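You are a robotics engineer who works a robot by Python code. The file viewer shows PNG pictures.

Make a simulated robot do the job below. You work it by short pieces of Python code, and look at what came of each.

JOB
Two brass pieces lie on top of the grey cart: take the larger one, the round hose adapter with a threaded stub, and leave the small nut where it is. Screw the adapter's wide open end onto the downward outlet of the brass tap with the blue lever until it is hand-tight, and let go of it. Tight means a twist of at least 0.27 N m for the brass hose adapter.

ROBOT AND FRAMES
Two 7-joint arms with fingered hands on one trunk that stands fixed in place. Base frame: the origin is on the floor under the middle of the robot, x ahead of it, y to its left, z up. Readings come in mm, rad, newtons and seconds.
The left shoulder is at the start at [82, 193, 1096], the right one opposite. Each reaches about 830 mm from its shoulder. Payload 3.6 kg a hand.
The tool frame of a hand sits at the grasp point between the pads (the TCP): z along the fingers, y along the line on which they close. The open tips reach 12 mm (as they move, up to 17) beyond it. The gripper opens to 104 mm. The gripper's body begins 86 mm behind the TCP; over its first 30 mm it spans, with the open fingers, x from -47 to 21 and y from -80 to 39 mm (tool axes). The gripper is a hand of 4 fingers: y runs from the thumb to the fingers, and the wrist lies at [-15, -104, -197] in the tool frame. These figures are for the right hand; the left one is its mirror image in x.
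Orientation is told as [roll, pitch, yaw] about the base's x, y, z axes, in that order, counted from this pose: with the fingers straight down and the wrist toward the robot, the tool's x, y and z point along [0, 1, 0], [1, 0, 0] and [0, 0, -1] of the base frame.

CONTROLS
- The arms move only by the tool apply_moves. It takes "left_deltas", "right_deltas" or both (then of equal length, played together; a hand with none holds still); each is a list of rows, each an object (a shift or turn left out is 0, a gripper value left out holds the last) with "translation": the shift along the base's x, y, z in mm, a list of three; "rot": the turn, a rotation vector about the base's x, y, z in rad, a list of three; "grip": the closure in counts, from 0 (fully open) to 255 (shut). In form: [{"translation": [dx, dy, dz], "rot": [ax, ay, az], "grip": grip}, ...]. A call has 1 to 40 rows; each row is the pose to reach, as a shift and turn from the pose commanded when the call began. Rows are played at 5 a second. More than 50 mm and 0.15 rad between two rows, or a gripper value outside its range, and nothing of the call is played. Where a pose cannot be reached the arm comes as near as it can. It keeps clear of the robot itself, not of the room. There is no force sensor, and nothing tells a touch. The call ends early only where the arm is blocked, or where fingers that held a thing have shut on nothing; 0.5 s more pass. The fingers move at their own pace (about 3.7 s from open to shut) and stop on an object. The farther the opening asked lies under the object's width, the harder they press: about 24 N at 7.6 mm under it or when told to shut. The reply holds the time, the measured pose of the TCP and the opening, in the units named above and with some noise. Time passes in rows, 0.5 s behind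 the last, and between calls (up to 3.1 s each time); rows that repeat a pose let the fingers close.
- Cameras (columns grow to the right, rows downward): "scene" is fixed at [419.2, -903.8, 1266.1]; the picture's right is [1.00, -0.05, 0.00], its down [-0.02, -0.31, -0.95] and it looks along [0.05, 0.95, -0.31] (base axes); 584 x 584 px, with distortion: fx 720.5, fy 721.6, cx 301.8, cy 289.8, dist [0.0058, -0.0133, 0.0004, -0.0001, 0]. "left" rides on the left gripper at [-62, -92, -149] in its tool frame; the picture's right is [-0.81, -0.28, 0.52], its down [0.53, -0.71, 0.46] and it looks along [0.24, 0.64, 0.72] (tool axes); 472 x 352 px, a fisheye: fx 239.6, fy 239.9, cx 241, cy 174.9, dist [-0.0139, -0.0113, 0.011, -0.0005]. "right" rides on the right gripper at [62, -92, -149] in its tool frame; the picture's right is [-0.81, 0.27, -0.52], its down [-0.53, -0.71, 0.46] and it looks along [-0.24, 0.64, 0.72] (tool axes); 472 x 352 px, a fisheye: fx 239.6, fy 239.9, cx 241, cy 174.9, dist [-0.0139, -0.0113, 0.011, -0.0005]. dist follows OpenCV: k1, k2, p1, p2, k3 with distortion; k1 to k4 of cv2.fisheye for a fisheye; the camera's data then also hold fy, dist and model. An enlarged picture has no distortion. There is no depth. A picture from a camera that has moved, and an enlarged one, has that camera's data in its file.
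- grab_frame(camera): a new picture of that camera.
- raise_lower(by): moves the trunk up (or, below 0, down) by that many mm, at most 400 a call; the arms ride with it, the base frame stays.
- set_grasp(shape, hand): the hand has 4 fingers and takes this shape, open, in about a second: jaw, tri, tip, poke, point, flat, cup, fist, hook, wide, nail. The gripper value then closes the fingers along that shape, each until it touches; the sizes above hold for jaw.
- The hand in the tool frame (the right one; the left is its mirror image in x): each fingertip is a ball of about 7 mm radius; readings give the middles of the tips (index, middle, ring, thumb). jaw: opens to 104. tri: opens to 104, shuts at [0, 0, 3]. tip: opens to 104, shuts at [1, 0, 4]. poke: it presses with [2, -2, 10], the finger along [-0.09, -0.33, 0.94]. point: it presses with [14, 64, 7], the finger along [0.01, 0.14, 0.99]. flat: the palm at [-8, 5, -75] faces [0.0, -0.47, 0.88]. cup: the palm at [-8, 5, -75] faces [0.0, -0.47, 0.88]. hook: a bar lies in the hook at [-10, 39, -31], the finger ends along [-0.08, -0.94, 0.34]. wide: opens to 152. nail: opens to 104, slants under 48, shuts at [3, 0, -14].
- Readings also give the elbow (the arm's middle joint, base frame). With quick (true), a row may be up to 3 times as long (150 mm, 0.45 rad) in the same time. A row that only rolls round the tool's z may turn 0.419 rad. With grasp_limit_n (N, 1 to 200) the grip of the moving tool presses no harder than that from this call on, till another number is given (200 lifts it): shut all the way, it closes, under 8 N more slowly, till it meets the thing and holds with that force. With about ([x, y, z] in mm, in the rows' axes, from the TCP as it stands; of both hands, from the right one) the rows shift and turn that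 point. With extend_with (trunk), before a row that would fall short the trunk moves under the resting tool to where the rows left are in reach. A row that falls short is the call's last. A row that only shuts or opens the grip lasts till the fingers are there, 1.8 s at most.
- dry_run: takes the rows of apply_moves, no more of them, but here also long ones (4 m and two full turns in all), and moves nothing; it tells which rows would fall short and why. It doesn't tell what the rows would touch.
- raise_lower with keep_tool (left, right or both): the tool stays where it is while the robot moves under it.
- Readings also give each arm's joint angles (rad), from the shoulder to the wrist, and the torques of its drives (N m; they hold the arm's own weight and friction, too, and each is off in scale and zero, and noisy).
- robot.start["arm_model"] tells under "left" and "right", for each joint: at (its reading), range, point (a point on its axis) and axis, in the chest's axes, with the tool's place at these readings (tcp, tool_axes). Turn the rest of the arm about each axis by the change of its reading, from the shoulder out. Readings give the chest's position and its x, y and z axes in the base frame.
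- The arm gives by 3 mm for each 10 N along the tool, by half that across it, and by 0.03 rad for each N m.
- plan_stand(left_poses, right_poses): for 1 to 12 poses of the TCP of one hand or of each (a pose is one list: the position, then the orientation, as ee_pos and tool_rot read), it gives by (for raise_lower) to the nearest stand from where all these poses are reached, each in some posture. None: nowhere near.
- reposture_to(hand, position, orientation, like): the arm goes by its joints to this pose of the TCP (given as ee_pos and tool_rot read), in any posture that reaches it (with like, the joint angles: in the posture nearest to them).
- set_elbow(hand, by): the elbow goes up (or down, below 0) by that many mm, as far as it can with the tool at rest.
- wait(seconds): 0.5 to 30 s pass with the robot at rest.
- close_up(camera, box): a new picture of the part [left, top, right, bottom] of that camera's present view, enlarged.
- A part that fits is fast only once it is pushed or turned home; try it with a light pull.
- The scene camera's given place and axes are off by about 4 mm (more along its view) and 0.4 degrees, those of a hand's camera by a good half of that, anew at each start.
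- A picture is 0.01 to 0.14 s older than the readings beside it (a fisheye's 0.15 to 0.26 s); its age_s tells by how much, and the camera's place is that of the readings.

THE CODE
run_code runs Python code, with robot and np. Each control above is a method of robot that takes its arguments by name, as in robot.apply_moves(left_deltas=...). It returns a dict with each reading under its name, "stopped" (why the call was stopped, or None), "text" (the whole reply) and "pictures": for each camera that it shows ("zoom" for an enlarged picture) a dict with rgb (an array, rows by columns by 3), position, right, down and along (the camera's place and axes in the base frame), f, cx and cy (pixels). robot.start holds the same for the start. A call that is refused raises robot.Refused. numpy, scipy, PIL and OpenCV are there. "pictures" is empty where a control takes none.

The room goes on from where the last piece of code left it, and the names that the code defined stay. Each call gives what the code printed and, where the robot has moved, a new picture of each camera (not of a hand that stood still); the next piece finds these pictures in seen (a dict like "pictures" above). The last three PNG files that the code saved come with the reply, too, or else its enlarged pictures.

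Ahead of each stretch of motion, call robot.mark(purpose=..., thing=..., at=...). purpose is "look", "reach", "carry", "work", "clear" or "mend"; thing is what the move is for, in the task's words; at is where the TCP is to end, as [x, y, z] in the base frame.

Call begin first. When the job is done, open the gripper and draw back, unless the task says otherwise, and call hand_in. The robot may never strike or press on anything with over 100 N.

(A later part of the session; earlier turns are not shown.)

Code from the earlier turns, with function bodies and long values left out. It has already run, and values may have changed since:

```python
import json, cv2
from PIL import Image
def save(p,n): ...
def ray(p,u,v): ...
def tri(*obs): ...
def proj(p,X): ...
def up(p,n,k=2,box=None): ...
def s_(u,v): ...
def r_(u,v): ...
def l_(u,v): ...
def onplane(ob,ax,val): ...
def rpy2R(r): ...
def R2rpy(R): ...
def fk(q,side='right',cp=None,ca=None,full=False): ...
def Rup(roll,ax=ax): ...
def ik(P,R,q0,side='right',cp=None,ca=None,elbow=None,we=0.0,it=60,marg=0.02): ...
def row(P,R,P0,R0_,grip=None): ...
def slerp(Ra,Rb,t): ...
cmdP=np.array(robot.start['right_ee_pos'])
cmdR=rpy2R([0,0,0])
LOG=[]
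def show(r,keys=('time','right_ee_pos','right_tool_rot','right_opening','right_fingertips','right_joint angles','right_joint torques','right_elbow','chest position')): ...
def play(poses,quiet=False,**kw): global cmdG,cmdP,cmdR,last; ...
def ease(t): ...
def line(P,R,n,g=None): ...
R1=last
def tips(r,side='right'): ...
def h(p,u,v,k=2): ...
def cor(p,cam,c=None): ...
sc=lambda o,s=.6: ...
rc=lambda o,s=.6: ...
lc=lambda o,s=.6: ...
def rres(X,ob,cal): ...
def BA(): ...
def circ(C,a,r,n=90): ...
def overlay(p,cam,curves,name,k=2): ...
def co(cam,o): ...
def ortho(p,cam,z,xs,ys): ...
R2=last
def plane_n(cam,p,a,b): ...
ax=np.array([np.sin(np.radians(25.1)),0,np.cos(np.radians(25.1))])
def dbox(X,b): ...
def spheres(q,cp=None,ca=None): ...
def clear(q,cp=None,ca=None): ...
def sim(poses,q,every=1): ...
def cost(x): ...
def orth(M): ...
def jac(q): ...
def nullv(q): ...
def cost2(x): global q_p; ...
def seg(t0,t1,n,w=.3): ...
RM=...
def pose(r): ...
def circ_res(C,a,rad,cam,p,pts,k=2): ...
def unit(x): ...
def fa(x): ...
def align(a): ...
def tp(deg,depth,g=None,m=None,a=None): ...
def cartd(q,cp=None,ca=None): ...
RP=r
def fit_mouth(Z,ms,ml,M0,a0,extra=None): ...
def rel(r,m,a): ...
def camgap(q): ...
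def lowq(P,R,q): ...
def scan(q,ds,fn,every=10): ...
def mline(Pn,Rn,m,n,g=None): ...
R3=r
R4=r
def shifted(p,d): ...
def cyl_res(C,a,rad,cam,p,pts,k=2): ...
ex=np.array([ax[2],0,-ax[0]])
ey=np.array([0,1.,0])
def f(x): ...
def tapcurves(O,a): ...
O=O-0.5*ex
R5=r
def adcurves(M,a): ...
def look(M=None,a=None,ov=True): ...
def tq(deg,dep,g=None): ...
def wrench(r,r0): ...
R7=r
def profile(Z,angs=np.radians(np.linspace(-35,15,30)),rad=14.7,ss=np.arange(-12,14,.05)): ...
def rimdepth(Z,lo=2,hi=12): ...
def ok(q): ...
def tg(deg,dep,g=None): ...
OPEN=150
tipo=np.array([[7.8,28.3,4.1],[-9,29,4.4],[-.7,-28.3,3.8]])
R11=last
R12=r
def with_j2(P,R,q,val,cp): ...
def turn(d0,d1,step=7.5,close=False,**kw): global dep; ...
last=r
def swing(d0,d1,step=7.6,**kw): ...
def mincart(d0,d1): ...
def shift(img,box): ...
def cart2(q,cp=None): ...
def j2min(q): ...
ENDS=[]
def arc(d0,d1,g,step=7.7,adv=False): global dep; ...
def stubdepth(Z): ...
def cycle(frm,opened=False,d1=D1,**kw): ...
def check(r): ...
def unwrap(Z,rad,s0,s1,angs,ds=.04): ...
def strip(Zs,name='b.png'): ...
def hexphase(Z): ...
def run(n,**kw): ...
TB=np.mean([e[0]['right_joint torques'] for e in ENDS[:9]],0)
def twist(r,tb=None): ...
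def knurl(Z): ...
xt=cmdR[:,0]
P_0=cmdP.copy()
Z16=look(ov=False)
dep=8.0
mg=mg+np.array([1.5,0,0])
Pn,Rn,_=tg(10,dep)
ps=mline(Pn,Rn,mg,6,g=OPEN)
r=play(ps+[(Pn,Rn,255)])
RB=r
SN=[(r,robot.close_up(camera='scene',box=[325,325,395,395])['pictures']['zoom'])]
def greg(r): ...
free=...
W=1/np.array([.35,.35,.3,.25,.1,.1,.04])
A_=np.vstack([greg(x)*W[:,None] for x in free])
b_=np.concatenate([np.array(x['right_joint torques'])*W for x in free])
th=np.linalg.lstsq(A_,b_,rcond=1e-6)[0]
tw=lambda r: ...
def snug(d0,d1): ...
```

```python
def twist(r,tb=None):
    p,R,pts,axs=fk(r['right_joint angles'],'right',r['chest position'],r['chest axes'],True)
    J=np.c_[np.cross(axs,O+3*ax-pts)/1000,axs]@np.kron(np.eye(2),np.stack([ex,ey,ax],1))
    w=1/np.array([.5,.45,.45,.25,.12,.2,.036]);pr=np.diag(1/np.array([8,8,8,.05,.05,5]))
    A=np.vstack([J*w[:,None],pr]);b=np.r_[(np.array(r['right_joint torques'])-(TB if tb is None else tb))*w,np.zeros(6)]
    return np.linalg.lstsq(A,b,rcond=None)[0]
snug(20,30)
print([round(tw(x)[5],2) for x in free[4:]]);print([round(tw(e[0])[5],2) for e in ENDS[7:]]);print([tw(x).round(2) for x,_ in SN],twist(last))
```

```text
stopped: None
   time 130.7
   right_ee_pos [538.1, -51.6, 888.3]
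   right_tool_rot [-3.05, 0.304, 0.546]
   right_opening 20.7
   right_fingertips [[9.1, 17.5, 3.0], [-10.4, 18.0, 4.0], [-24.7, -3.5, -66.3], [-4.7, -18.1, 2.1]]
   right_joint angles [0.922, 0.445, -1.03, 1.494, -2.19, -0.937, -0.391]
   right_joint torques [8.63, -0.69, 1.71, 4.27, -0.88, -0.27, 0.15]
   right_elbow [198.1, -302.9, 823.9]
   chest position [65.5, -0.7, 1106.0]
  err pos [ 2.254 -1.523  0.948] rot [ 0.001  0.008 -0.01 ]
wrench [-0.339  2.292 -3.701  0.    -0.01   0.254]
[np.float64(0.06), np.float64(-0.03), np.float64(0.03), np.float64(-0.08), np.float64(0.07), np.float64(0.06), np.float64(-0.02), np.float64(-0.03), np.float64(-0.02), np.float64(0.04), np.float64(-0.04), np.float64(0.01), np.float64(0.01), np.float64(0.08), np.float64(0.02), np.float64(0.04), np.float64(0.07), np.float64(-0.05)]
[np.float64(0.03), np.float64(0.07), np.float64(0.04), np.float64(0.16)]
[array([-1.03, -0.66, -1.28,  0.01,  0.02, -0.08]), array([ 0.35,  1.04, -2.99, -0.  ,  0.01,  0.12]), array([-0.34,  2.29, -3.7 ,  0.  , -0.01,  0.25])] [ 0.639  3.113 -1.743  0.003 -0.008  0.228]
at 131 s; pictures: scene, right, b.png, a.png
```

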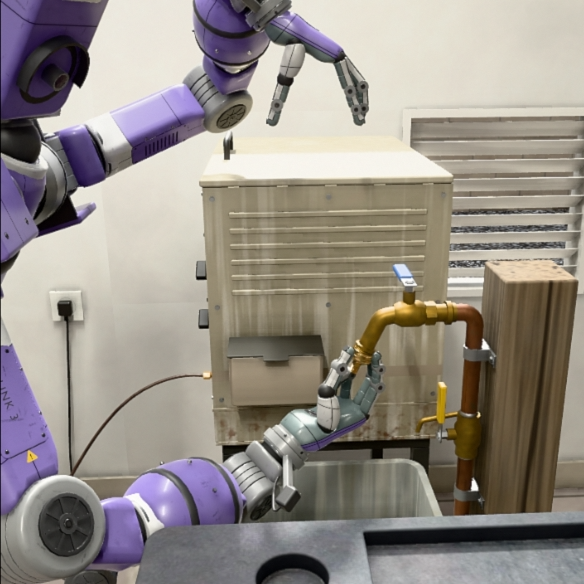

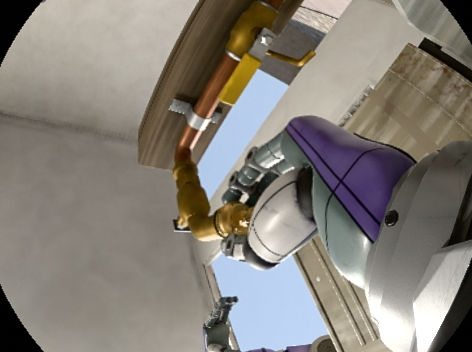

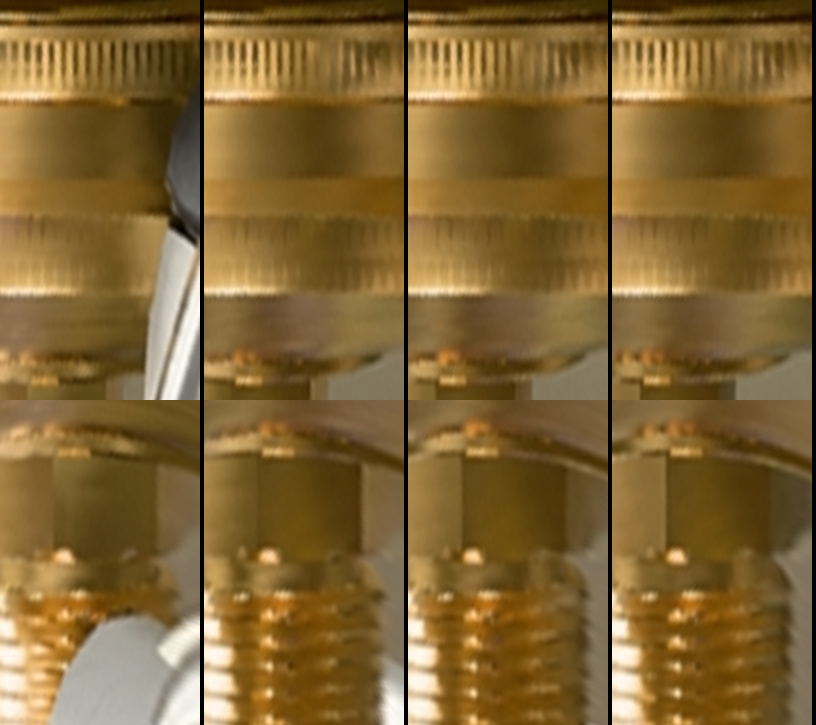

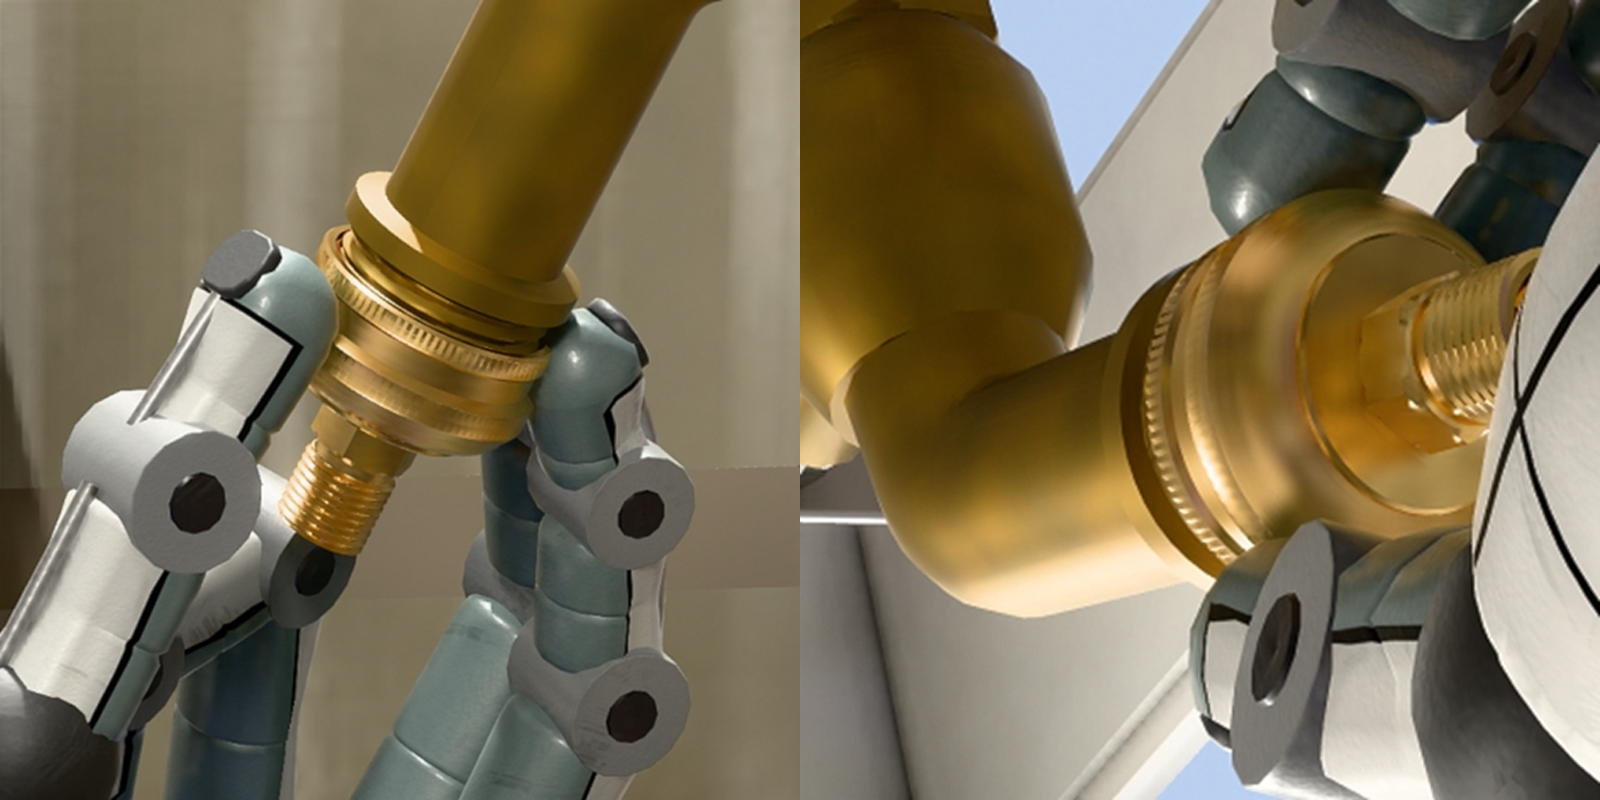

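```python
q=ik(*tg(38,dep)[:2],last['right_joint angles'])[0];print(cart2(q),cartd(q))
snug(30,38);print(twist(last,TB+greg(last)@th-greg(ENDS[0][0])@th),shift(robot.grab_frame(camera='scene')['pictures']['scene']['rgb'],(245,548,335,580)))
```

```text
14.616057878679896 38.81303397336711
stopped: None
   time 131.8
   right_ee_pos [541.6, -54.1, 886.0]
   right_tool_rot [-3.0, 0.271, 0.69]
   right_opening 17.7
   right_fingertips [[9.2, 11.9, 3.8], [-9.2, 16.7, 4.1], [-24.7, -3.5, -66.3], [13.7, -1.6, -4.0]]
   right_joint angles [0.981, 0.471, -1.094, 1.449, -2.232, -0.984, -0.199]
   right_joint torques [8.05, -1.46, 0.55, 7.75, -2.85, -2.48, -0.43]
   right_elbow [210.5, -312.7, 834.6]
   chest position [66.7, 0.2, 1105.5]
  err pos [ 5.824 -3.882 -1.385] rot [-0.001  0.009 -0.006]
wrench [-14.862   1.198  -5.577   0.011  -0.004   0.097]
[-13.986   2.018  -3.713   0.012  -0.002   0.066] [ 3.21 -0.52]
at 132 s; pictures: scene, right, b.png, a.png
```

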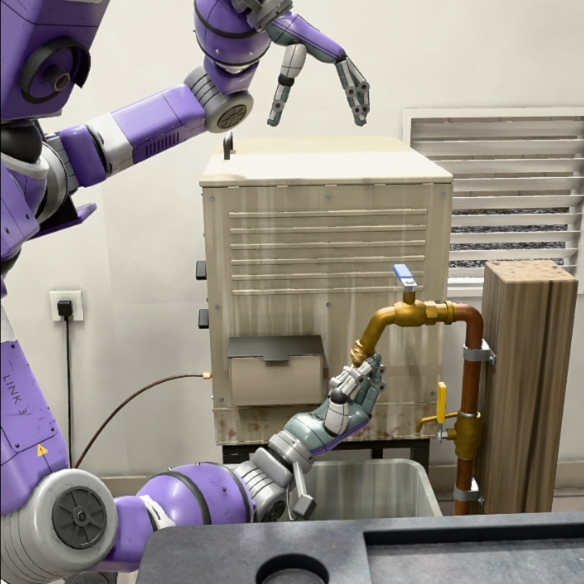

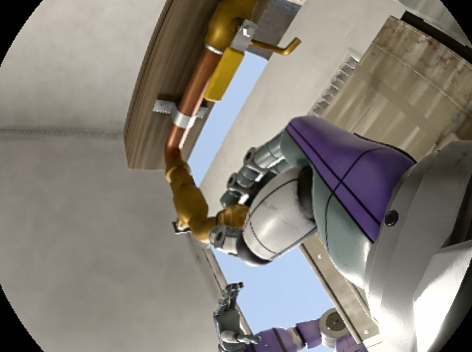

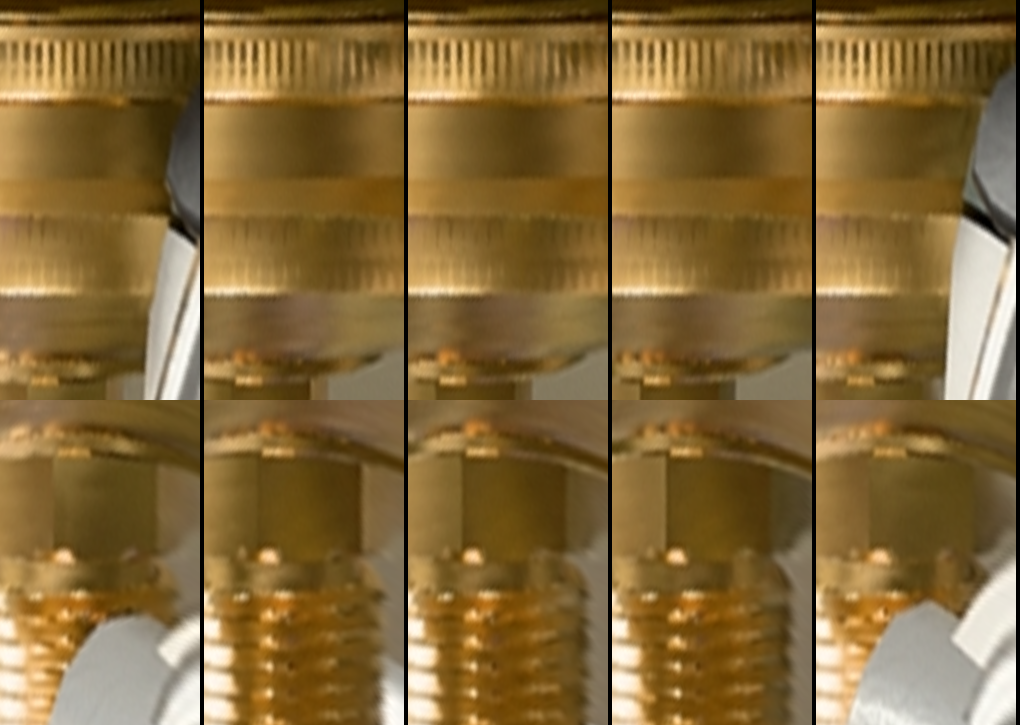

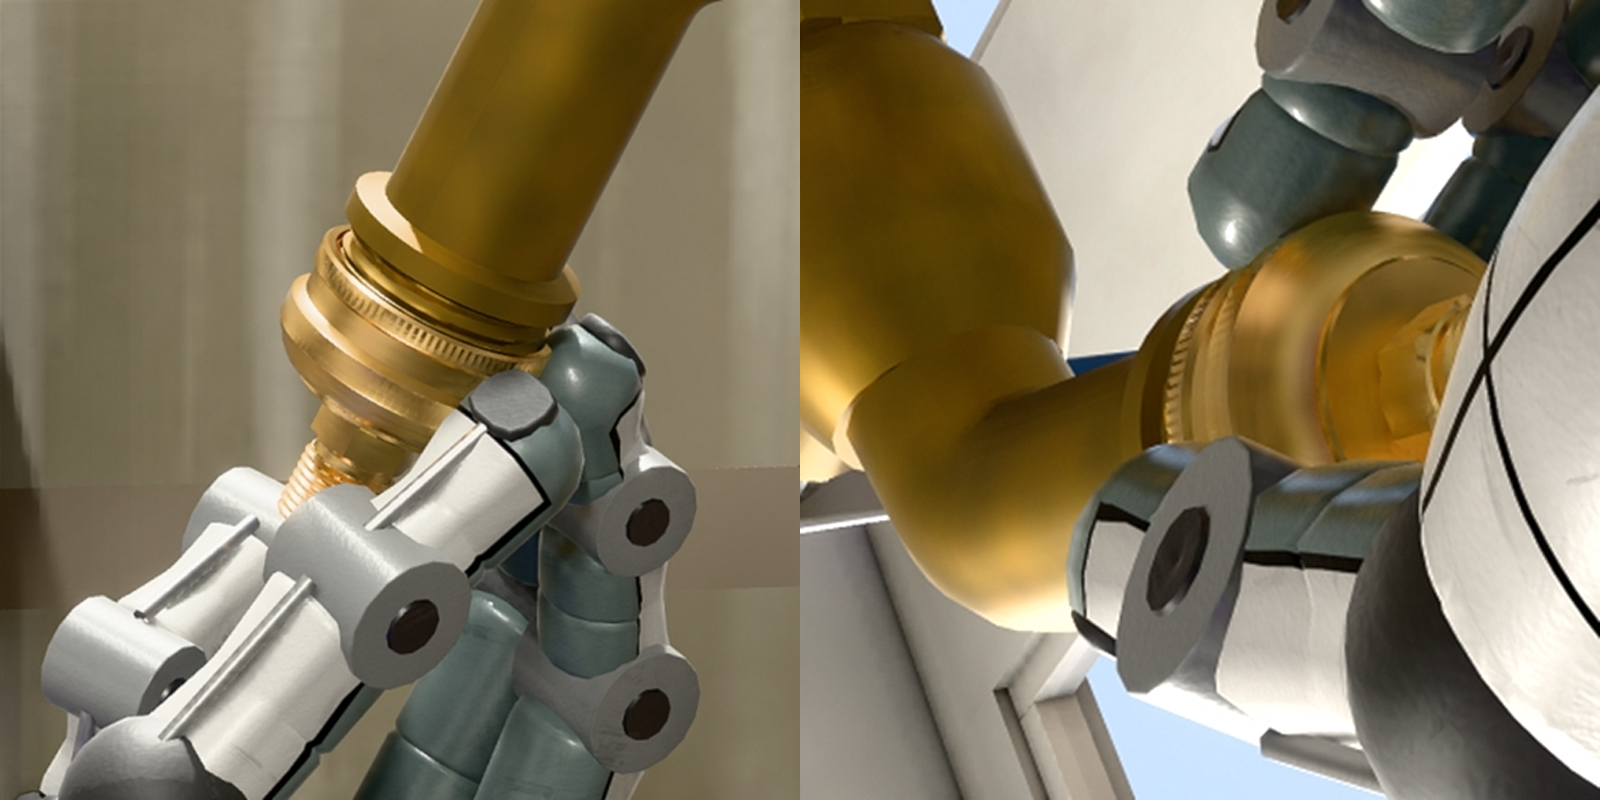

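```python
def tgo(deg,o,g=255,d=None):
    P,R,g=tg(deg,dep if d is None else d,g);B=Rup(np.radians(deg),ax)
    return (P+B@np.array([o[0],o[1],0.]),R,g)
ps=[tgo(38,(6,3),255),tgo(37,(11,3),235),tgo(34,(16,2),220,dep-1.5),tgo(34,(16,2),OPEN,dep-1.5)]
for i in range(1,8):
    t=ease(i/7);ps.append(tgo(34-34*t,(16*(1-t),2*(1-t)),OPEN,dep-1.5+1.5*t))
q=last['right_joint angles'];o=[]
for P_,R_,g in ps: q=ik(P_,R_,q)[0];o.append(round(cart2(q)))
print(o)
robot.mark(purpose='mend',thing='brass hose adapter',at=[float(x) for x in ps[-1][0]])
r=play(ps);RO=r;print(tw(r))
def hexedge(Z,lo=-40,hi=0):
    angs=np.arange(lo,hi,.1);ss,im=unwrap(Z,6.2,-11.4,-9.0,angs);g=im.astype(np.float32).mean(0)
    e=np.linalg.norm(np.gradient(cv2.GaussianBlur(g[None],(0,0),5)[0],axis=0),axis=1);return round(float(angs[np.argmax(e)]),1)
Zs=robot.close_up(camera='scene',box=[325,325,395,395])['pictures']['zoom'];SN.append((r,Zs))
print([(hexedge(z),hexedge(z,20,42)) for z in [ENDS[-2][1]['scene'],ENDS[-1][1]['scene']]+[z for _,z in SN]],shift(robot.grab_frame(camera='scene')['pictures']['scene']['rgb'],(245,548,335,580)))
up(Zs,'a.png',2)
```

```text
[12, 11, 15, 15, 19, 28, 41, 53, 64, 73, 76]
stopped: None
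   time 135.1
   right_ee_pos [537.2, -49.7, 888.8]
   right_tool_rot [3.007, 0.363, 0.006]
   right_opening 43.4
   right_fingertips [[8.8, 28.0, 4.3], [-8.0, 28.4, 3.7], [-25.5, -7.3, -55.3], [-0.5, -30.5, 2.8]]
   right_joint angles [0.764, 0.269, -0.826, 1.522, -2.112, -0.901, -1.009]
   right_joint torques [8.81, -1.91, 2.75, 5.55, -0.48, -0.64, -0.07]
   right_elbow [160.7, -253.9, 800.6]
   chest position [66.9, -0.4, 1106.2]
  err pos [ 0.954 -0.025  1.635] rot [ 0.002  0.004 -0.001]
[ 0.853 -0.32   0.44   0.017  0.009 -0.106]
[(-37.6, 24.6), (-28.1, 34.1), (-28.5, 34.4), (-27.9, 34.6), (-27.9, 34.7), (-28.4, 36.9), (-28.5, 34.2)] [ 3.19 -0.51]
at 135 s; pictures: scene, right, a.png
```

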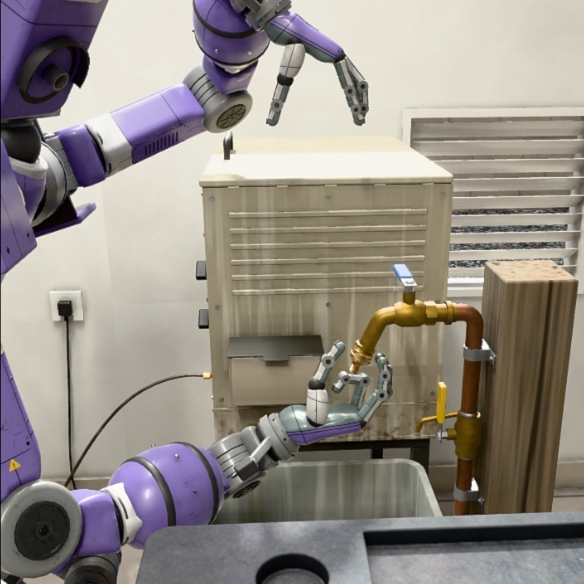

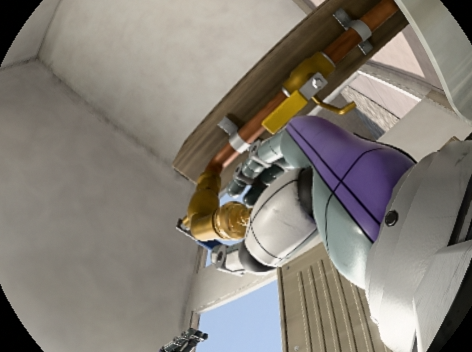

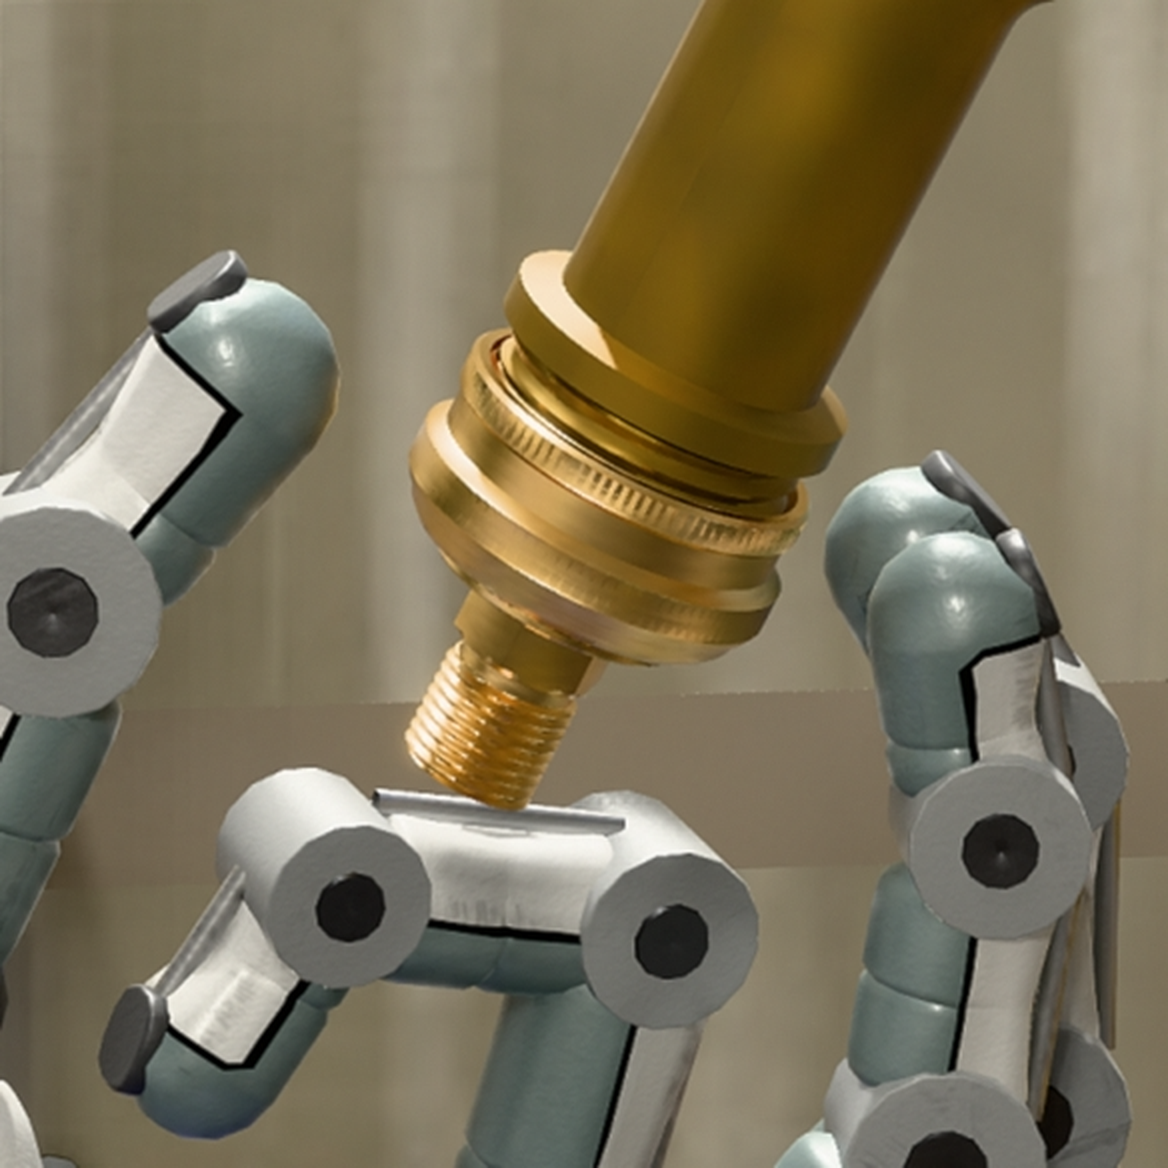

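```python
st=[0,np.zeros(2)]
def brace(deg,o,n=4,close=False):
    o=np.array(o,float);ps=[(cmdP,cmdR,255)] if close else []
    for i in range(1,n+1):
        t=i/n;ps.append(tgo(st[0]+(deg-st[0])*(t*t if close else t),st[1]+(o-st[1])*t))
    st[0],st[1]=deg,o
    robot.mark(purpose='work',thing='brass hose adapter',at=[float(x) for x in tg(deg,dep)[0]])
    r=play(ps);Z=robot.close_up(camera='scene',box=[325,325,395,395])['pictures']['zoom'];SN.append((r,Z))
    w=tw(r);F=Rup(np.radians(deg),ax).T@(np.stack([ex,ey,ax],1)@w[:3])
    print('force in hand axes',F.round(1),'twist',round(w[5],3),'hex',hexedge(Z),hexedge(Z,20,48))
    strip([z for _,z in SN[-6:]])
    Zr=robot.close_up(camera='right',box=[185,182,260,257])['pictures']['zoom']
    Image.fromarray(np.hstack([cv2.resize(z['rgb'],(800,800),interpolation=cv2.INTER_CUBIC) for z in (Z,Zr)])).save('a.png')
brace(12,(-4,-8),n=6,close=True)
```

```text
stopped: None
   time 138.0
   right_ee_pos [533.0, -47.7, 890.4]
   right_tool_rot [3.102, 0.357, 0.222]
   right_opening 20.3
   right_fingertips [[9.7, 21.6, 4.3], [-10.0, 18.9, 5.1], [-25.1, -3.4, -66.3], [1.0, -14.9, 1.3]]
   right_joint angles [0.801, 0.351, -0.895, 1.555, -2.119, -0.883, -0.803]
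   right_joint torques [8.14, -1.31, 0.5, 7.16, -2.3, -1.68, -0.13]
   right_elbow [166.7, -277.9, 805.0]
   chest position [67.6, 1.1, 1107.4]
  err pos [ 4.776 -0.142 -0.522] rot [ 0.001  0.009 -0.007]
force in hand axes [ -2.7 -10.3  -3.5] twist 0.137 hex -28.3 34.5
at 138 s; pictures: scene, right, b.png, a.png
```

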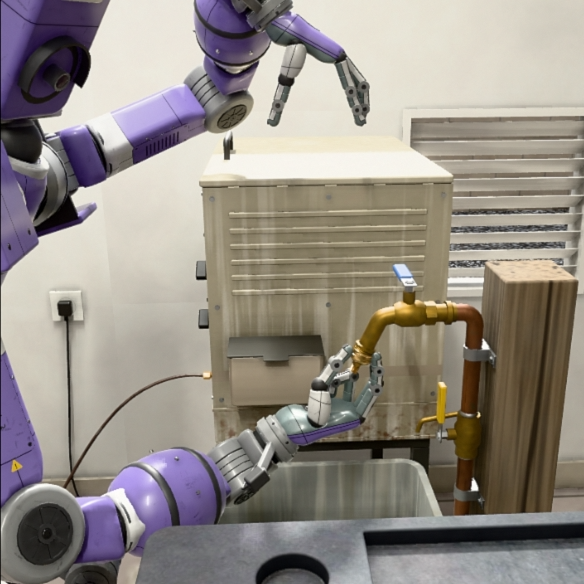

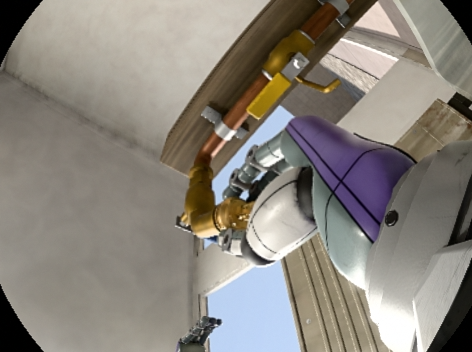

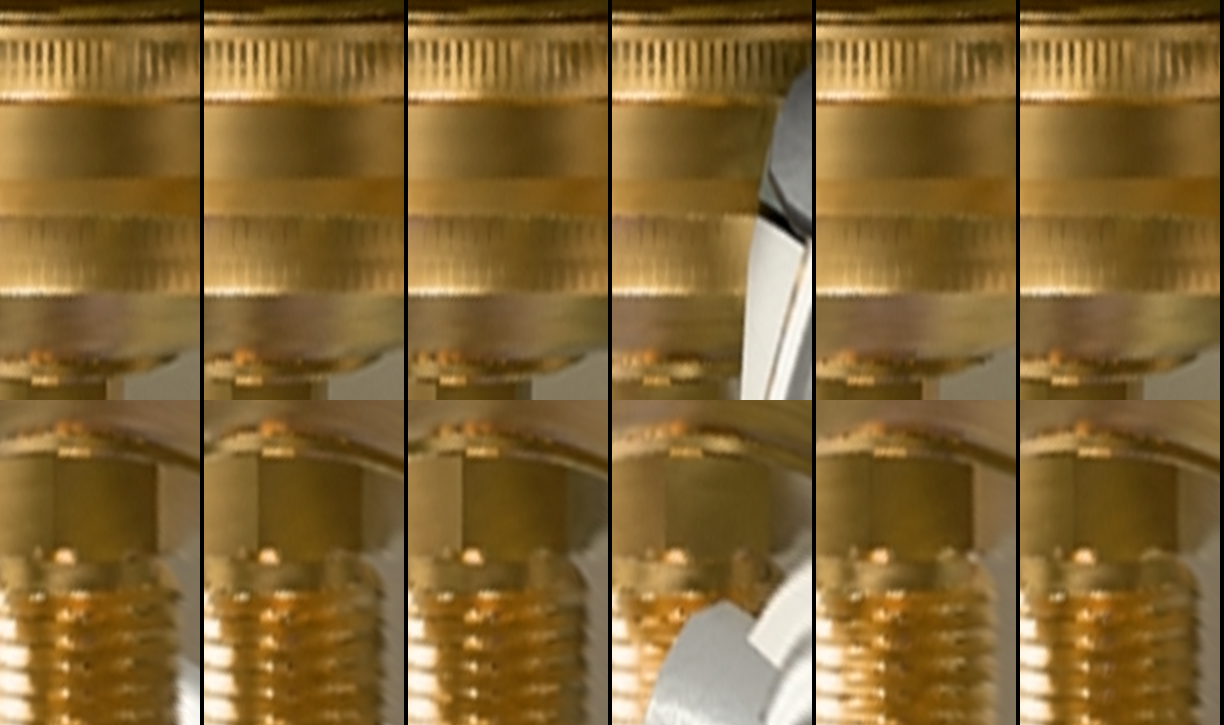

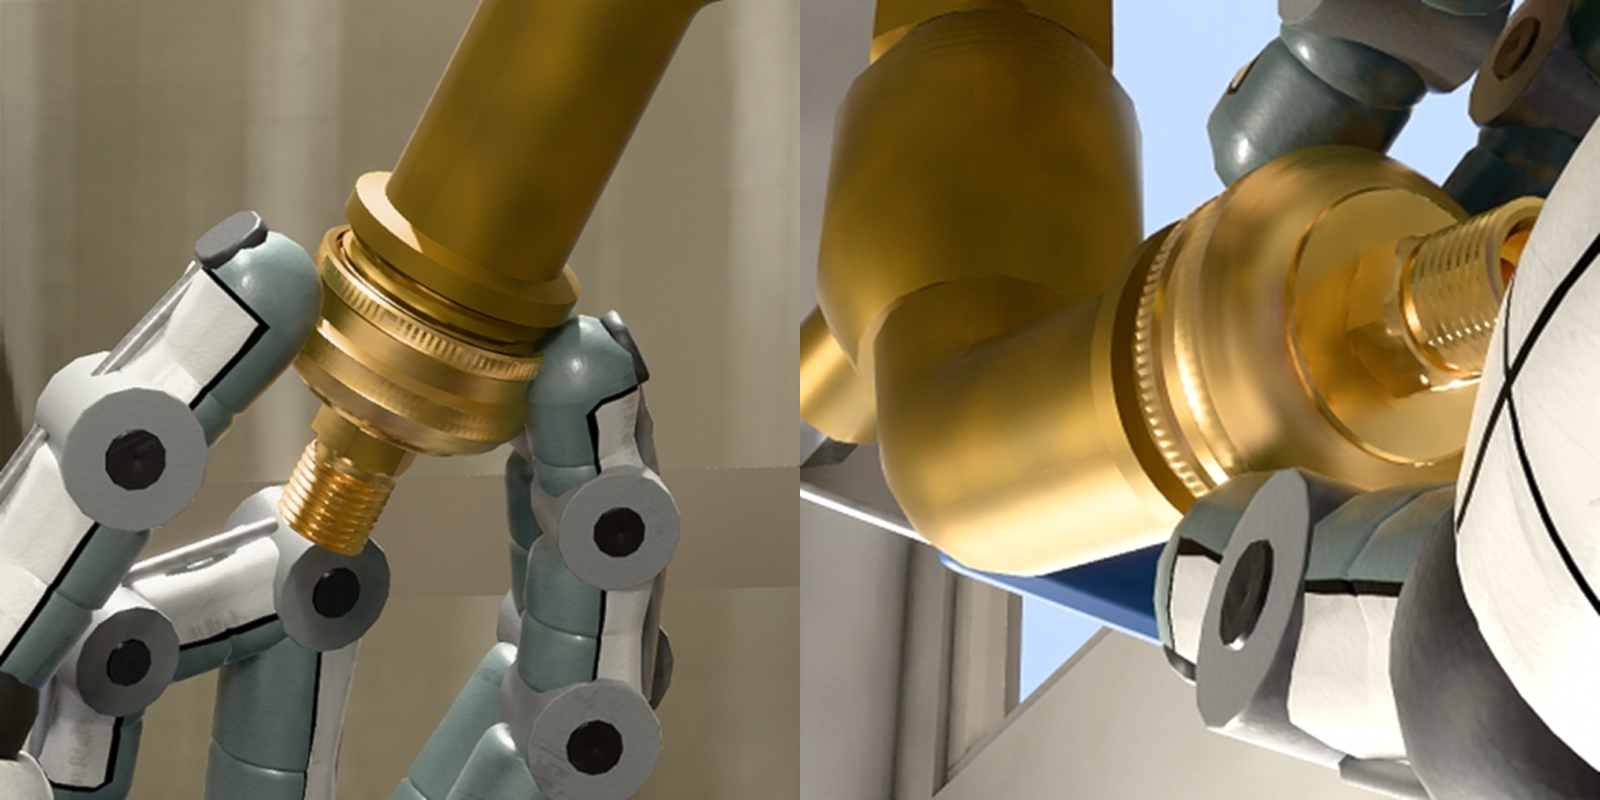

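```python
brace(26,(-9,-18),n=5)
```

```text
stopped: None
   time 139.5
   right_ee_pos [522.1, -47.9, 892.7]
   right_tool_rot [-3.08, 0.328, 0.48]
   right_opening 20.4
   right_fingertips [[12.8, 32.2, 5.8], [-8.9, 5.6, -1.4], [-25.1, -3.4, -66.3], [-1.1, -3.1, -1.3]]
   right_joint angles [0.855, 0.449, -0.995, 1.583, -2.161, -0.901, -0.525]
   right_joint torques [10.35, 1.01, 4.05, 8.2, -1.85, -3.33, -0.18]
   right_elbow [178.0, -306.1, 819.6]
   chest position [67.3, 1.6, 1107.3]
  err pos [ 4.436  1.912 -3.169] rot [-0.006  0.014 -0.004]
force in hand axes [ -0.4 -13.1   0.8] twist 0.164 hex -27.4 34.3
at 139 s; pictures: scene, right, b.png, a.png
```

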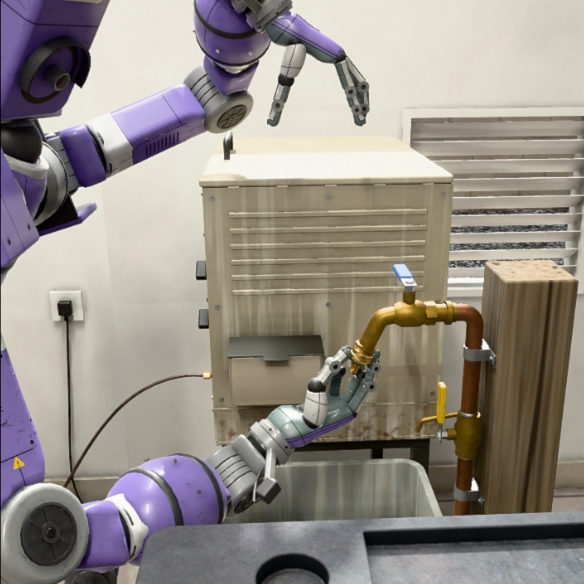

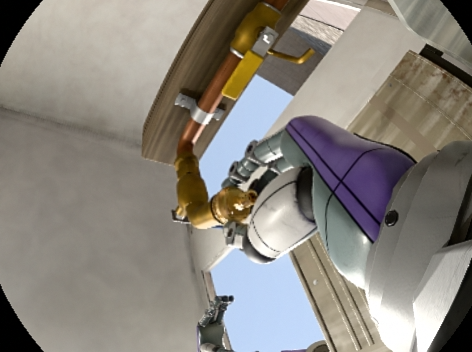

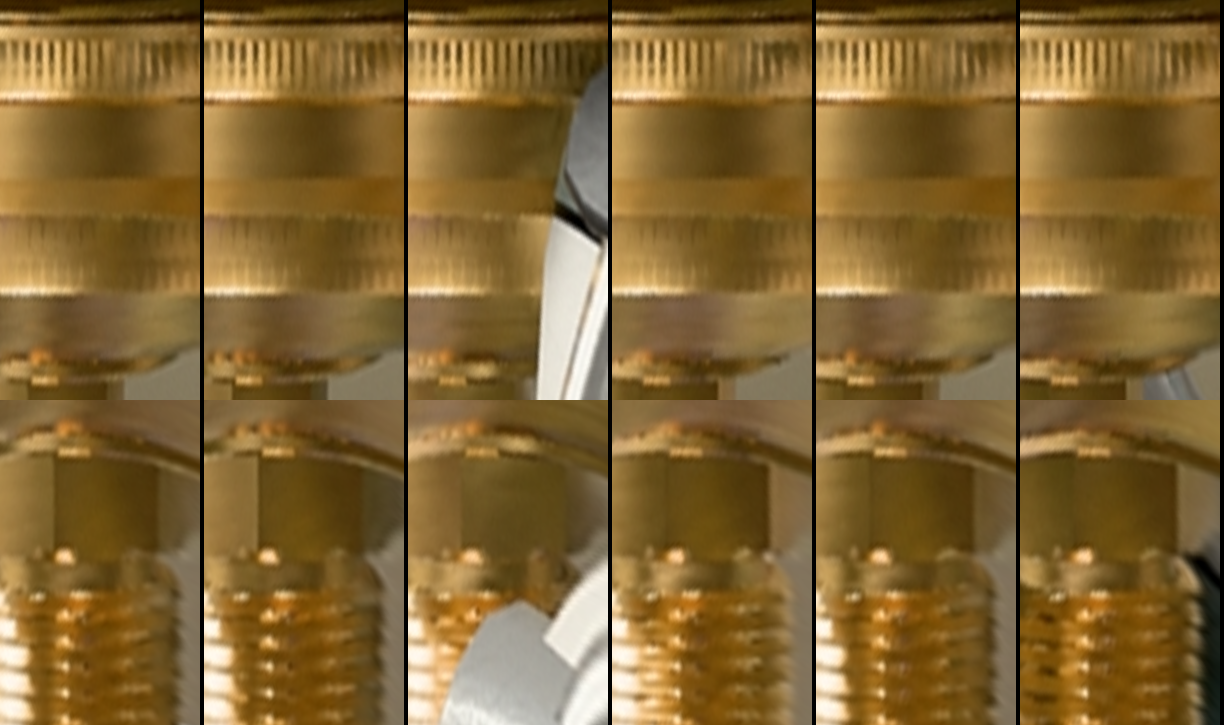

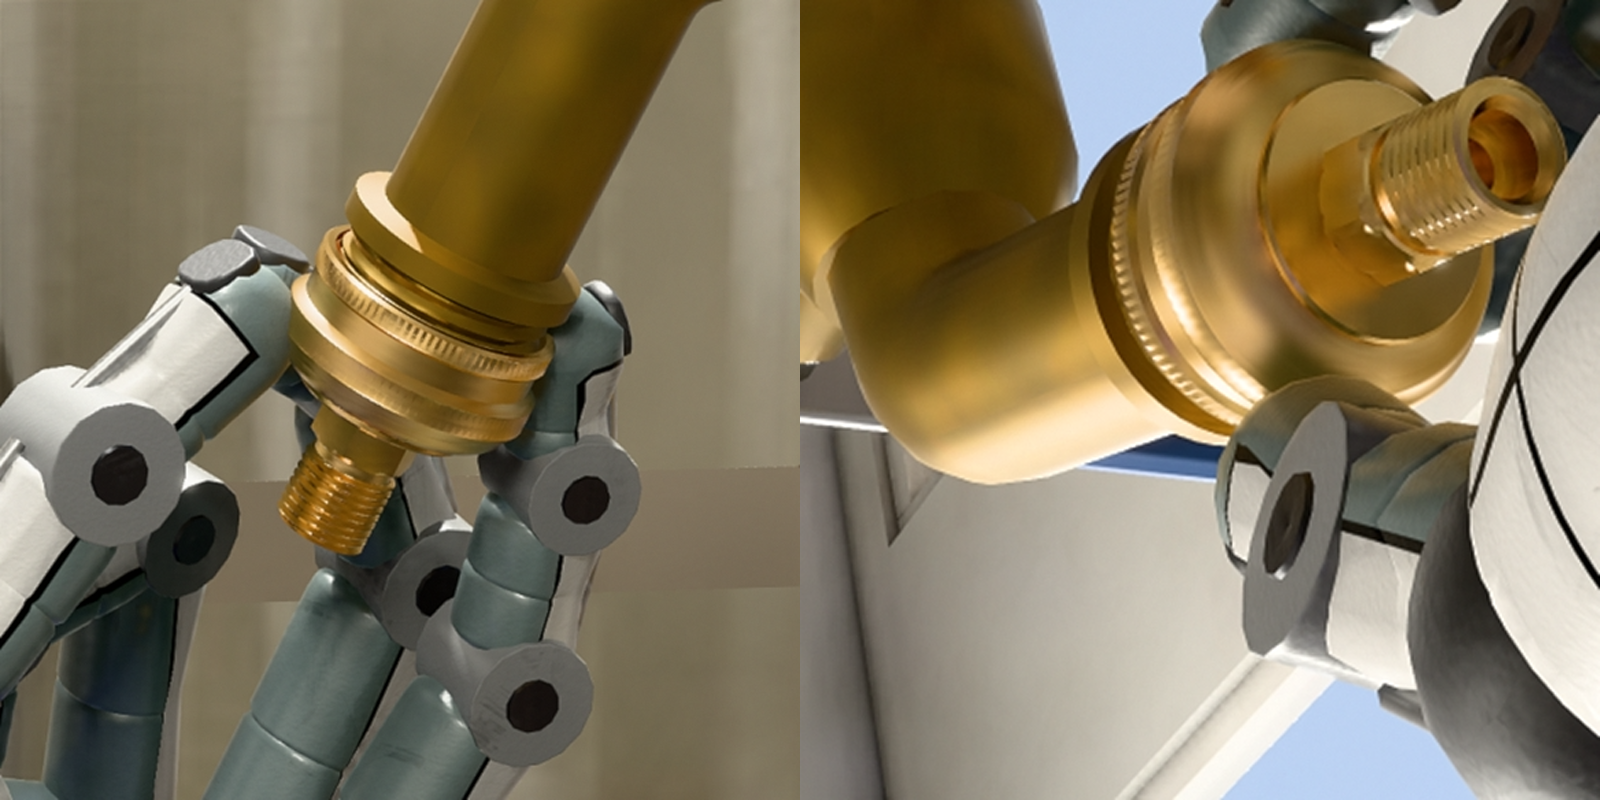

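```python
ps=[tgo(26,(-11,-13),235),tgo(26,(-11,-11),190),tgo(26,(-10,-8),160),tgo(26,(-10,-8),130)]
for i in range(1,7):
    t=ease(i/6);ps.append(tgo(26,(-10+7*min(1,2*t),-8+5*min(1,2*t)),130,dep-45*t))
robot.mark(purpose='mend',thing='brass hose adapter',at=[float(x) for x in ps[-1][0]])
r=play(ps)
r=robot.set_grasp(shape='hook',hand='right');last=r;cmdG=0;show(r)
Zs=robot.close_up(camera='scene',box=[325,325,395,395])['pictures']['zoom'];SN.append((r,Zs));print(hexedge(Zs),hexedge(Zs,20,48))
ZH=robot.close_up(camera='scene',box=[245,325,405,485])['pictures']['zoom'];up(ZH,'a.png',2)
ZHl=robot.close_up(camera='left',box=[340,180,450,290])['pictures']['zoom'];up(ZHl,'b.png',2)
```

```text
stopped: None
   time 142.5
   right_ee_pos [513.6, -48.6, 849.4]
   right_tool_rot [-3.079, 0.312, 0.484]
   right_opening 51.8
   right_fingertips [[9.1, 32.6, 3.7], [-8.7, 33.3, 4.2], [-24.9, -7.1, -56.2], [0.4, -33.5, 2.9]]
   right_joint angles [0.862, 0.403, -1.056, 1.4, -2.239, -1.044, -0.422]
   right_joint torques [9.2, -0.09, 3.52, 4.44, -0.42, -0.77, 0.08]
   right_elbow [183.9, -292.1, 814.5]
   chest position [65.6, 0.3, 1105.9]
  err pos [0.434 0.029 1.116] rot [0.003 0.001 0.   ]
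stopped: None
   time 144.1
   right_ee_pos [513.8, -48.8, 849.5]
   right_tool_rot [-3.079, 0.312, 0.484]
   right_opening 39.9
   right_fingertips [[8.5, 33.2, -15.9], [-10.7, 37.5, -10.5], [-27.9, 36.8, -13.2], [49.6, 49.4, -42.0]]
   right_joint angles [0.862, 0.403, -1.056, 1.4, -2.239, -1.044, -0.422]
   right_joint torques [9.22, 0.21, 3.26, 4.77, -0.42, -0.82, -0.02]
   right_elbow [183.9, -292.1, 814.5]
   chest position [65.6, 0.3, 1105.9]
-28.2 34.2
at 144 s; pictures: scene, right, a.png, b.png
```

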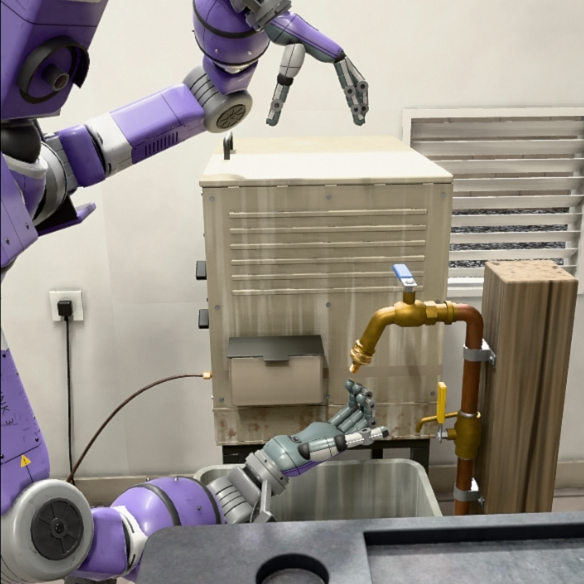

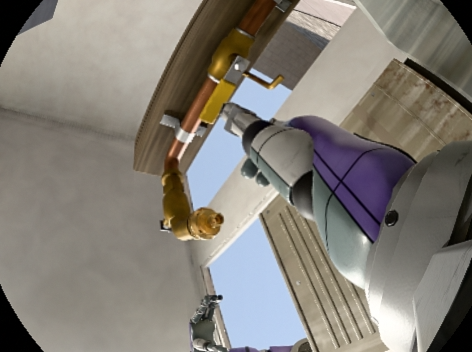

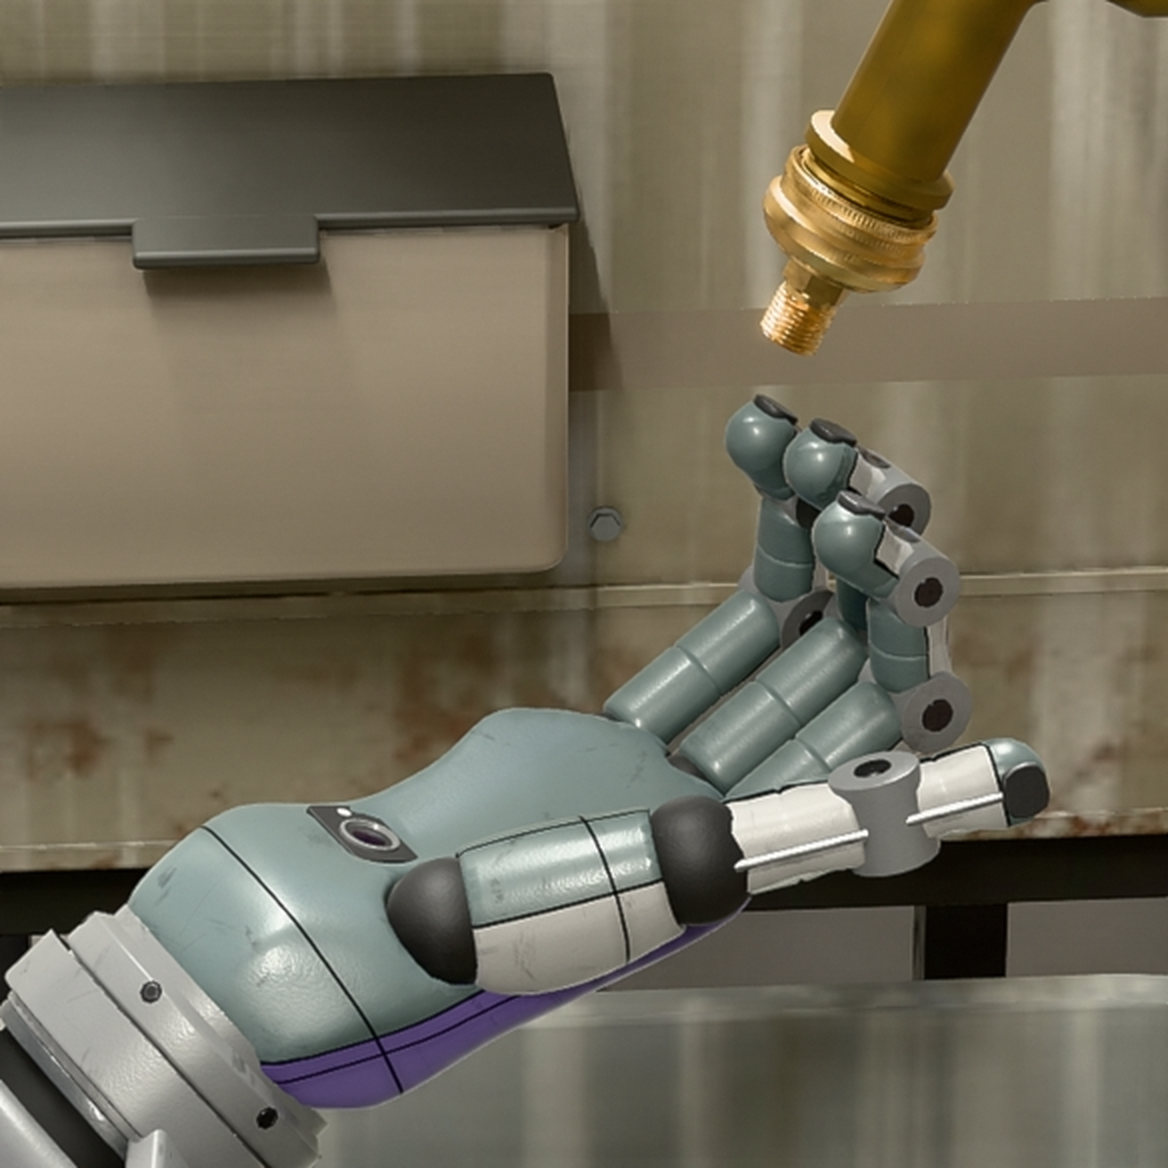

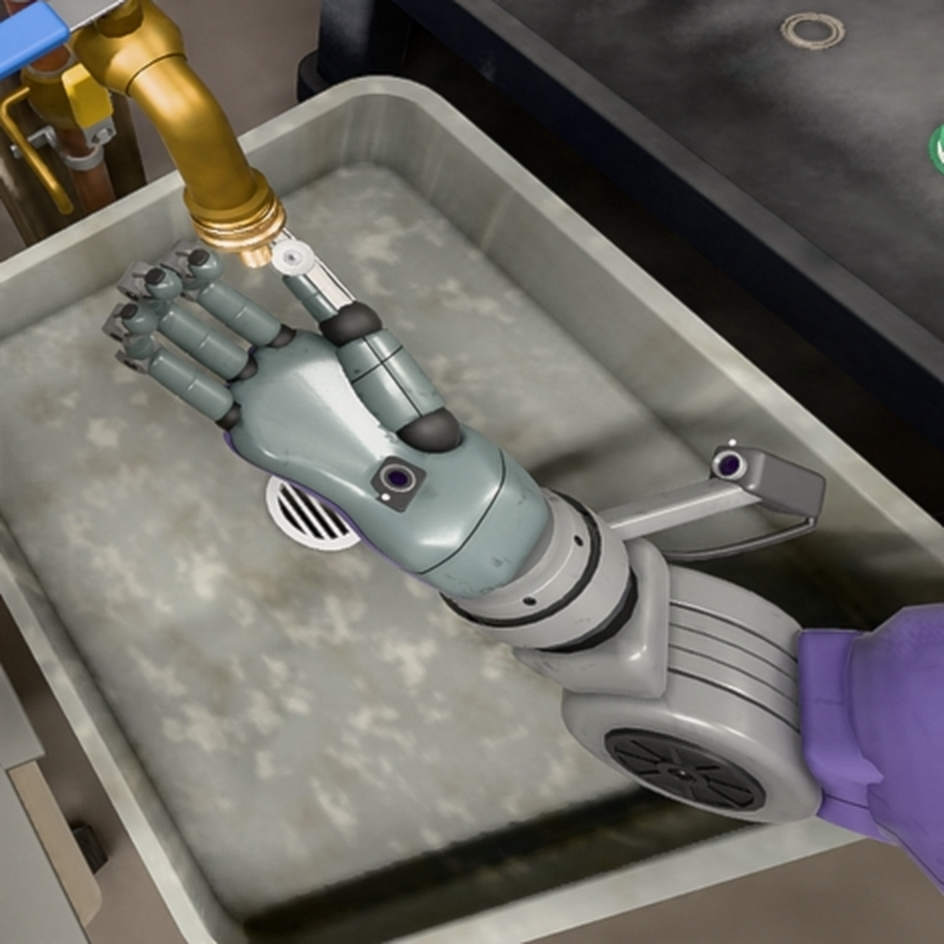

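```python
P,R=pose(last)
def tl(a,b):
    X,e=tri(co('scene',h(ZH,*a)),co('left',h(ZHl,*b)));return R.T@(X-P),e
pts_={'cmc':((440,920),(432,430)),'tmcp':((698,860),(351,322)),'ipdisc':((872,770),(292,257)),'palmcam':((370,835),(397,479)),
'index tip':((848,540),(203,265)),'mid tip':((820,465),(160,285)),'ring tip':((758,437),(137,320)),'mid mcp':((680,785),(240,372)),'ring mcp':((610,735),(231,415))}
TLs={k:tl(*v) for k,v in pts_.items()}
bias=np.mean([TLs[k][0]-np.array(t) for k,t in zip(('index tip','mid tip','ring tip'),last['right_fingertips'])],0);print('bias',bias,R@bias)
for k,v in TLs.items(): print(k,(v[0]-bias).round(1),v[1])
def ontool(u,v,x):
    o,d=ray(*co('scene',h(ZH,u,v)));o=R.T@(o-P)-bias;d=R.T@d;return (o+d*(x-o[0])/d[0]).round(1)
print('index pip',ontool(936,712,18),'dip',ontool(927,593,17))
```

```text
bias [0.145 5.258 2.289] [5.181 2.399 0.551]
cmc [  9.4 -35.4 -95.9] [0.34, 0.34]
tmcp [ 31.5  -0.8 -70.9] [0.3, 0.3]
ipdisc [ 41.5  22.2 -47.1] [0.06, 0.06]
palmcam [-17.2 -35.5 -93.6] [0.23, 0.23]
index tip [  9.   32.  -16.5] [3.08, 3.08]
mid tip [-10.2  37.6 -10. ] [3.92, 3.92]
ring tip [-28.9  37.9 -13. ] [4.6, 4.6]
mid mcp [ -9.6  26.3 -77.4] [1.06, 1.06]
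ring mcp [-29.   21.  -77.8] [0.41, 0.41]
index pip [ 18.   54.6 -46.9] dip [ 17.   43.8 -23.6]
at 144 s; pictures: none, as the robot has not moved
```

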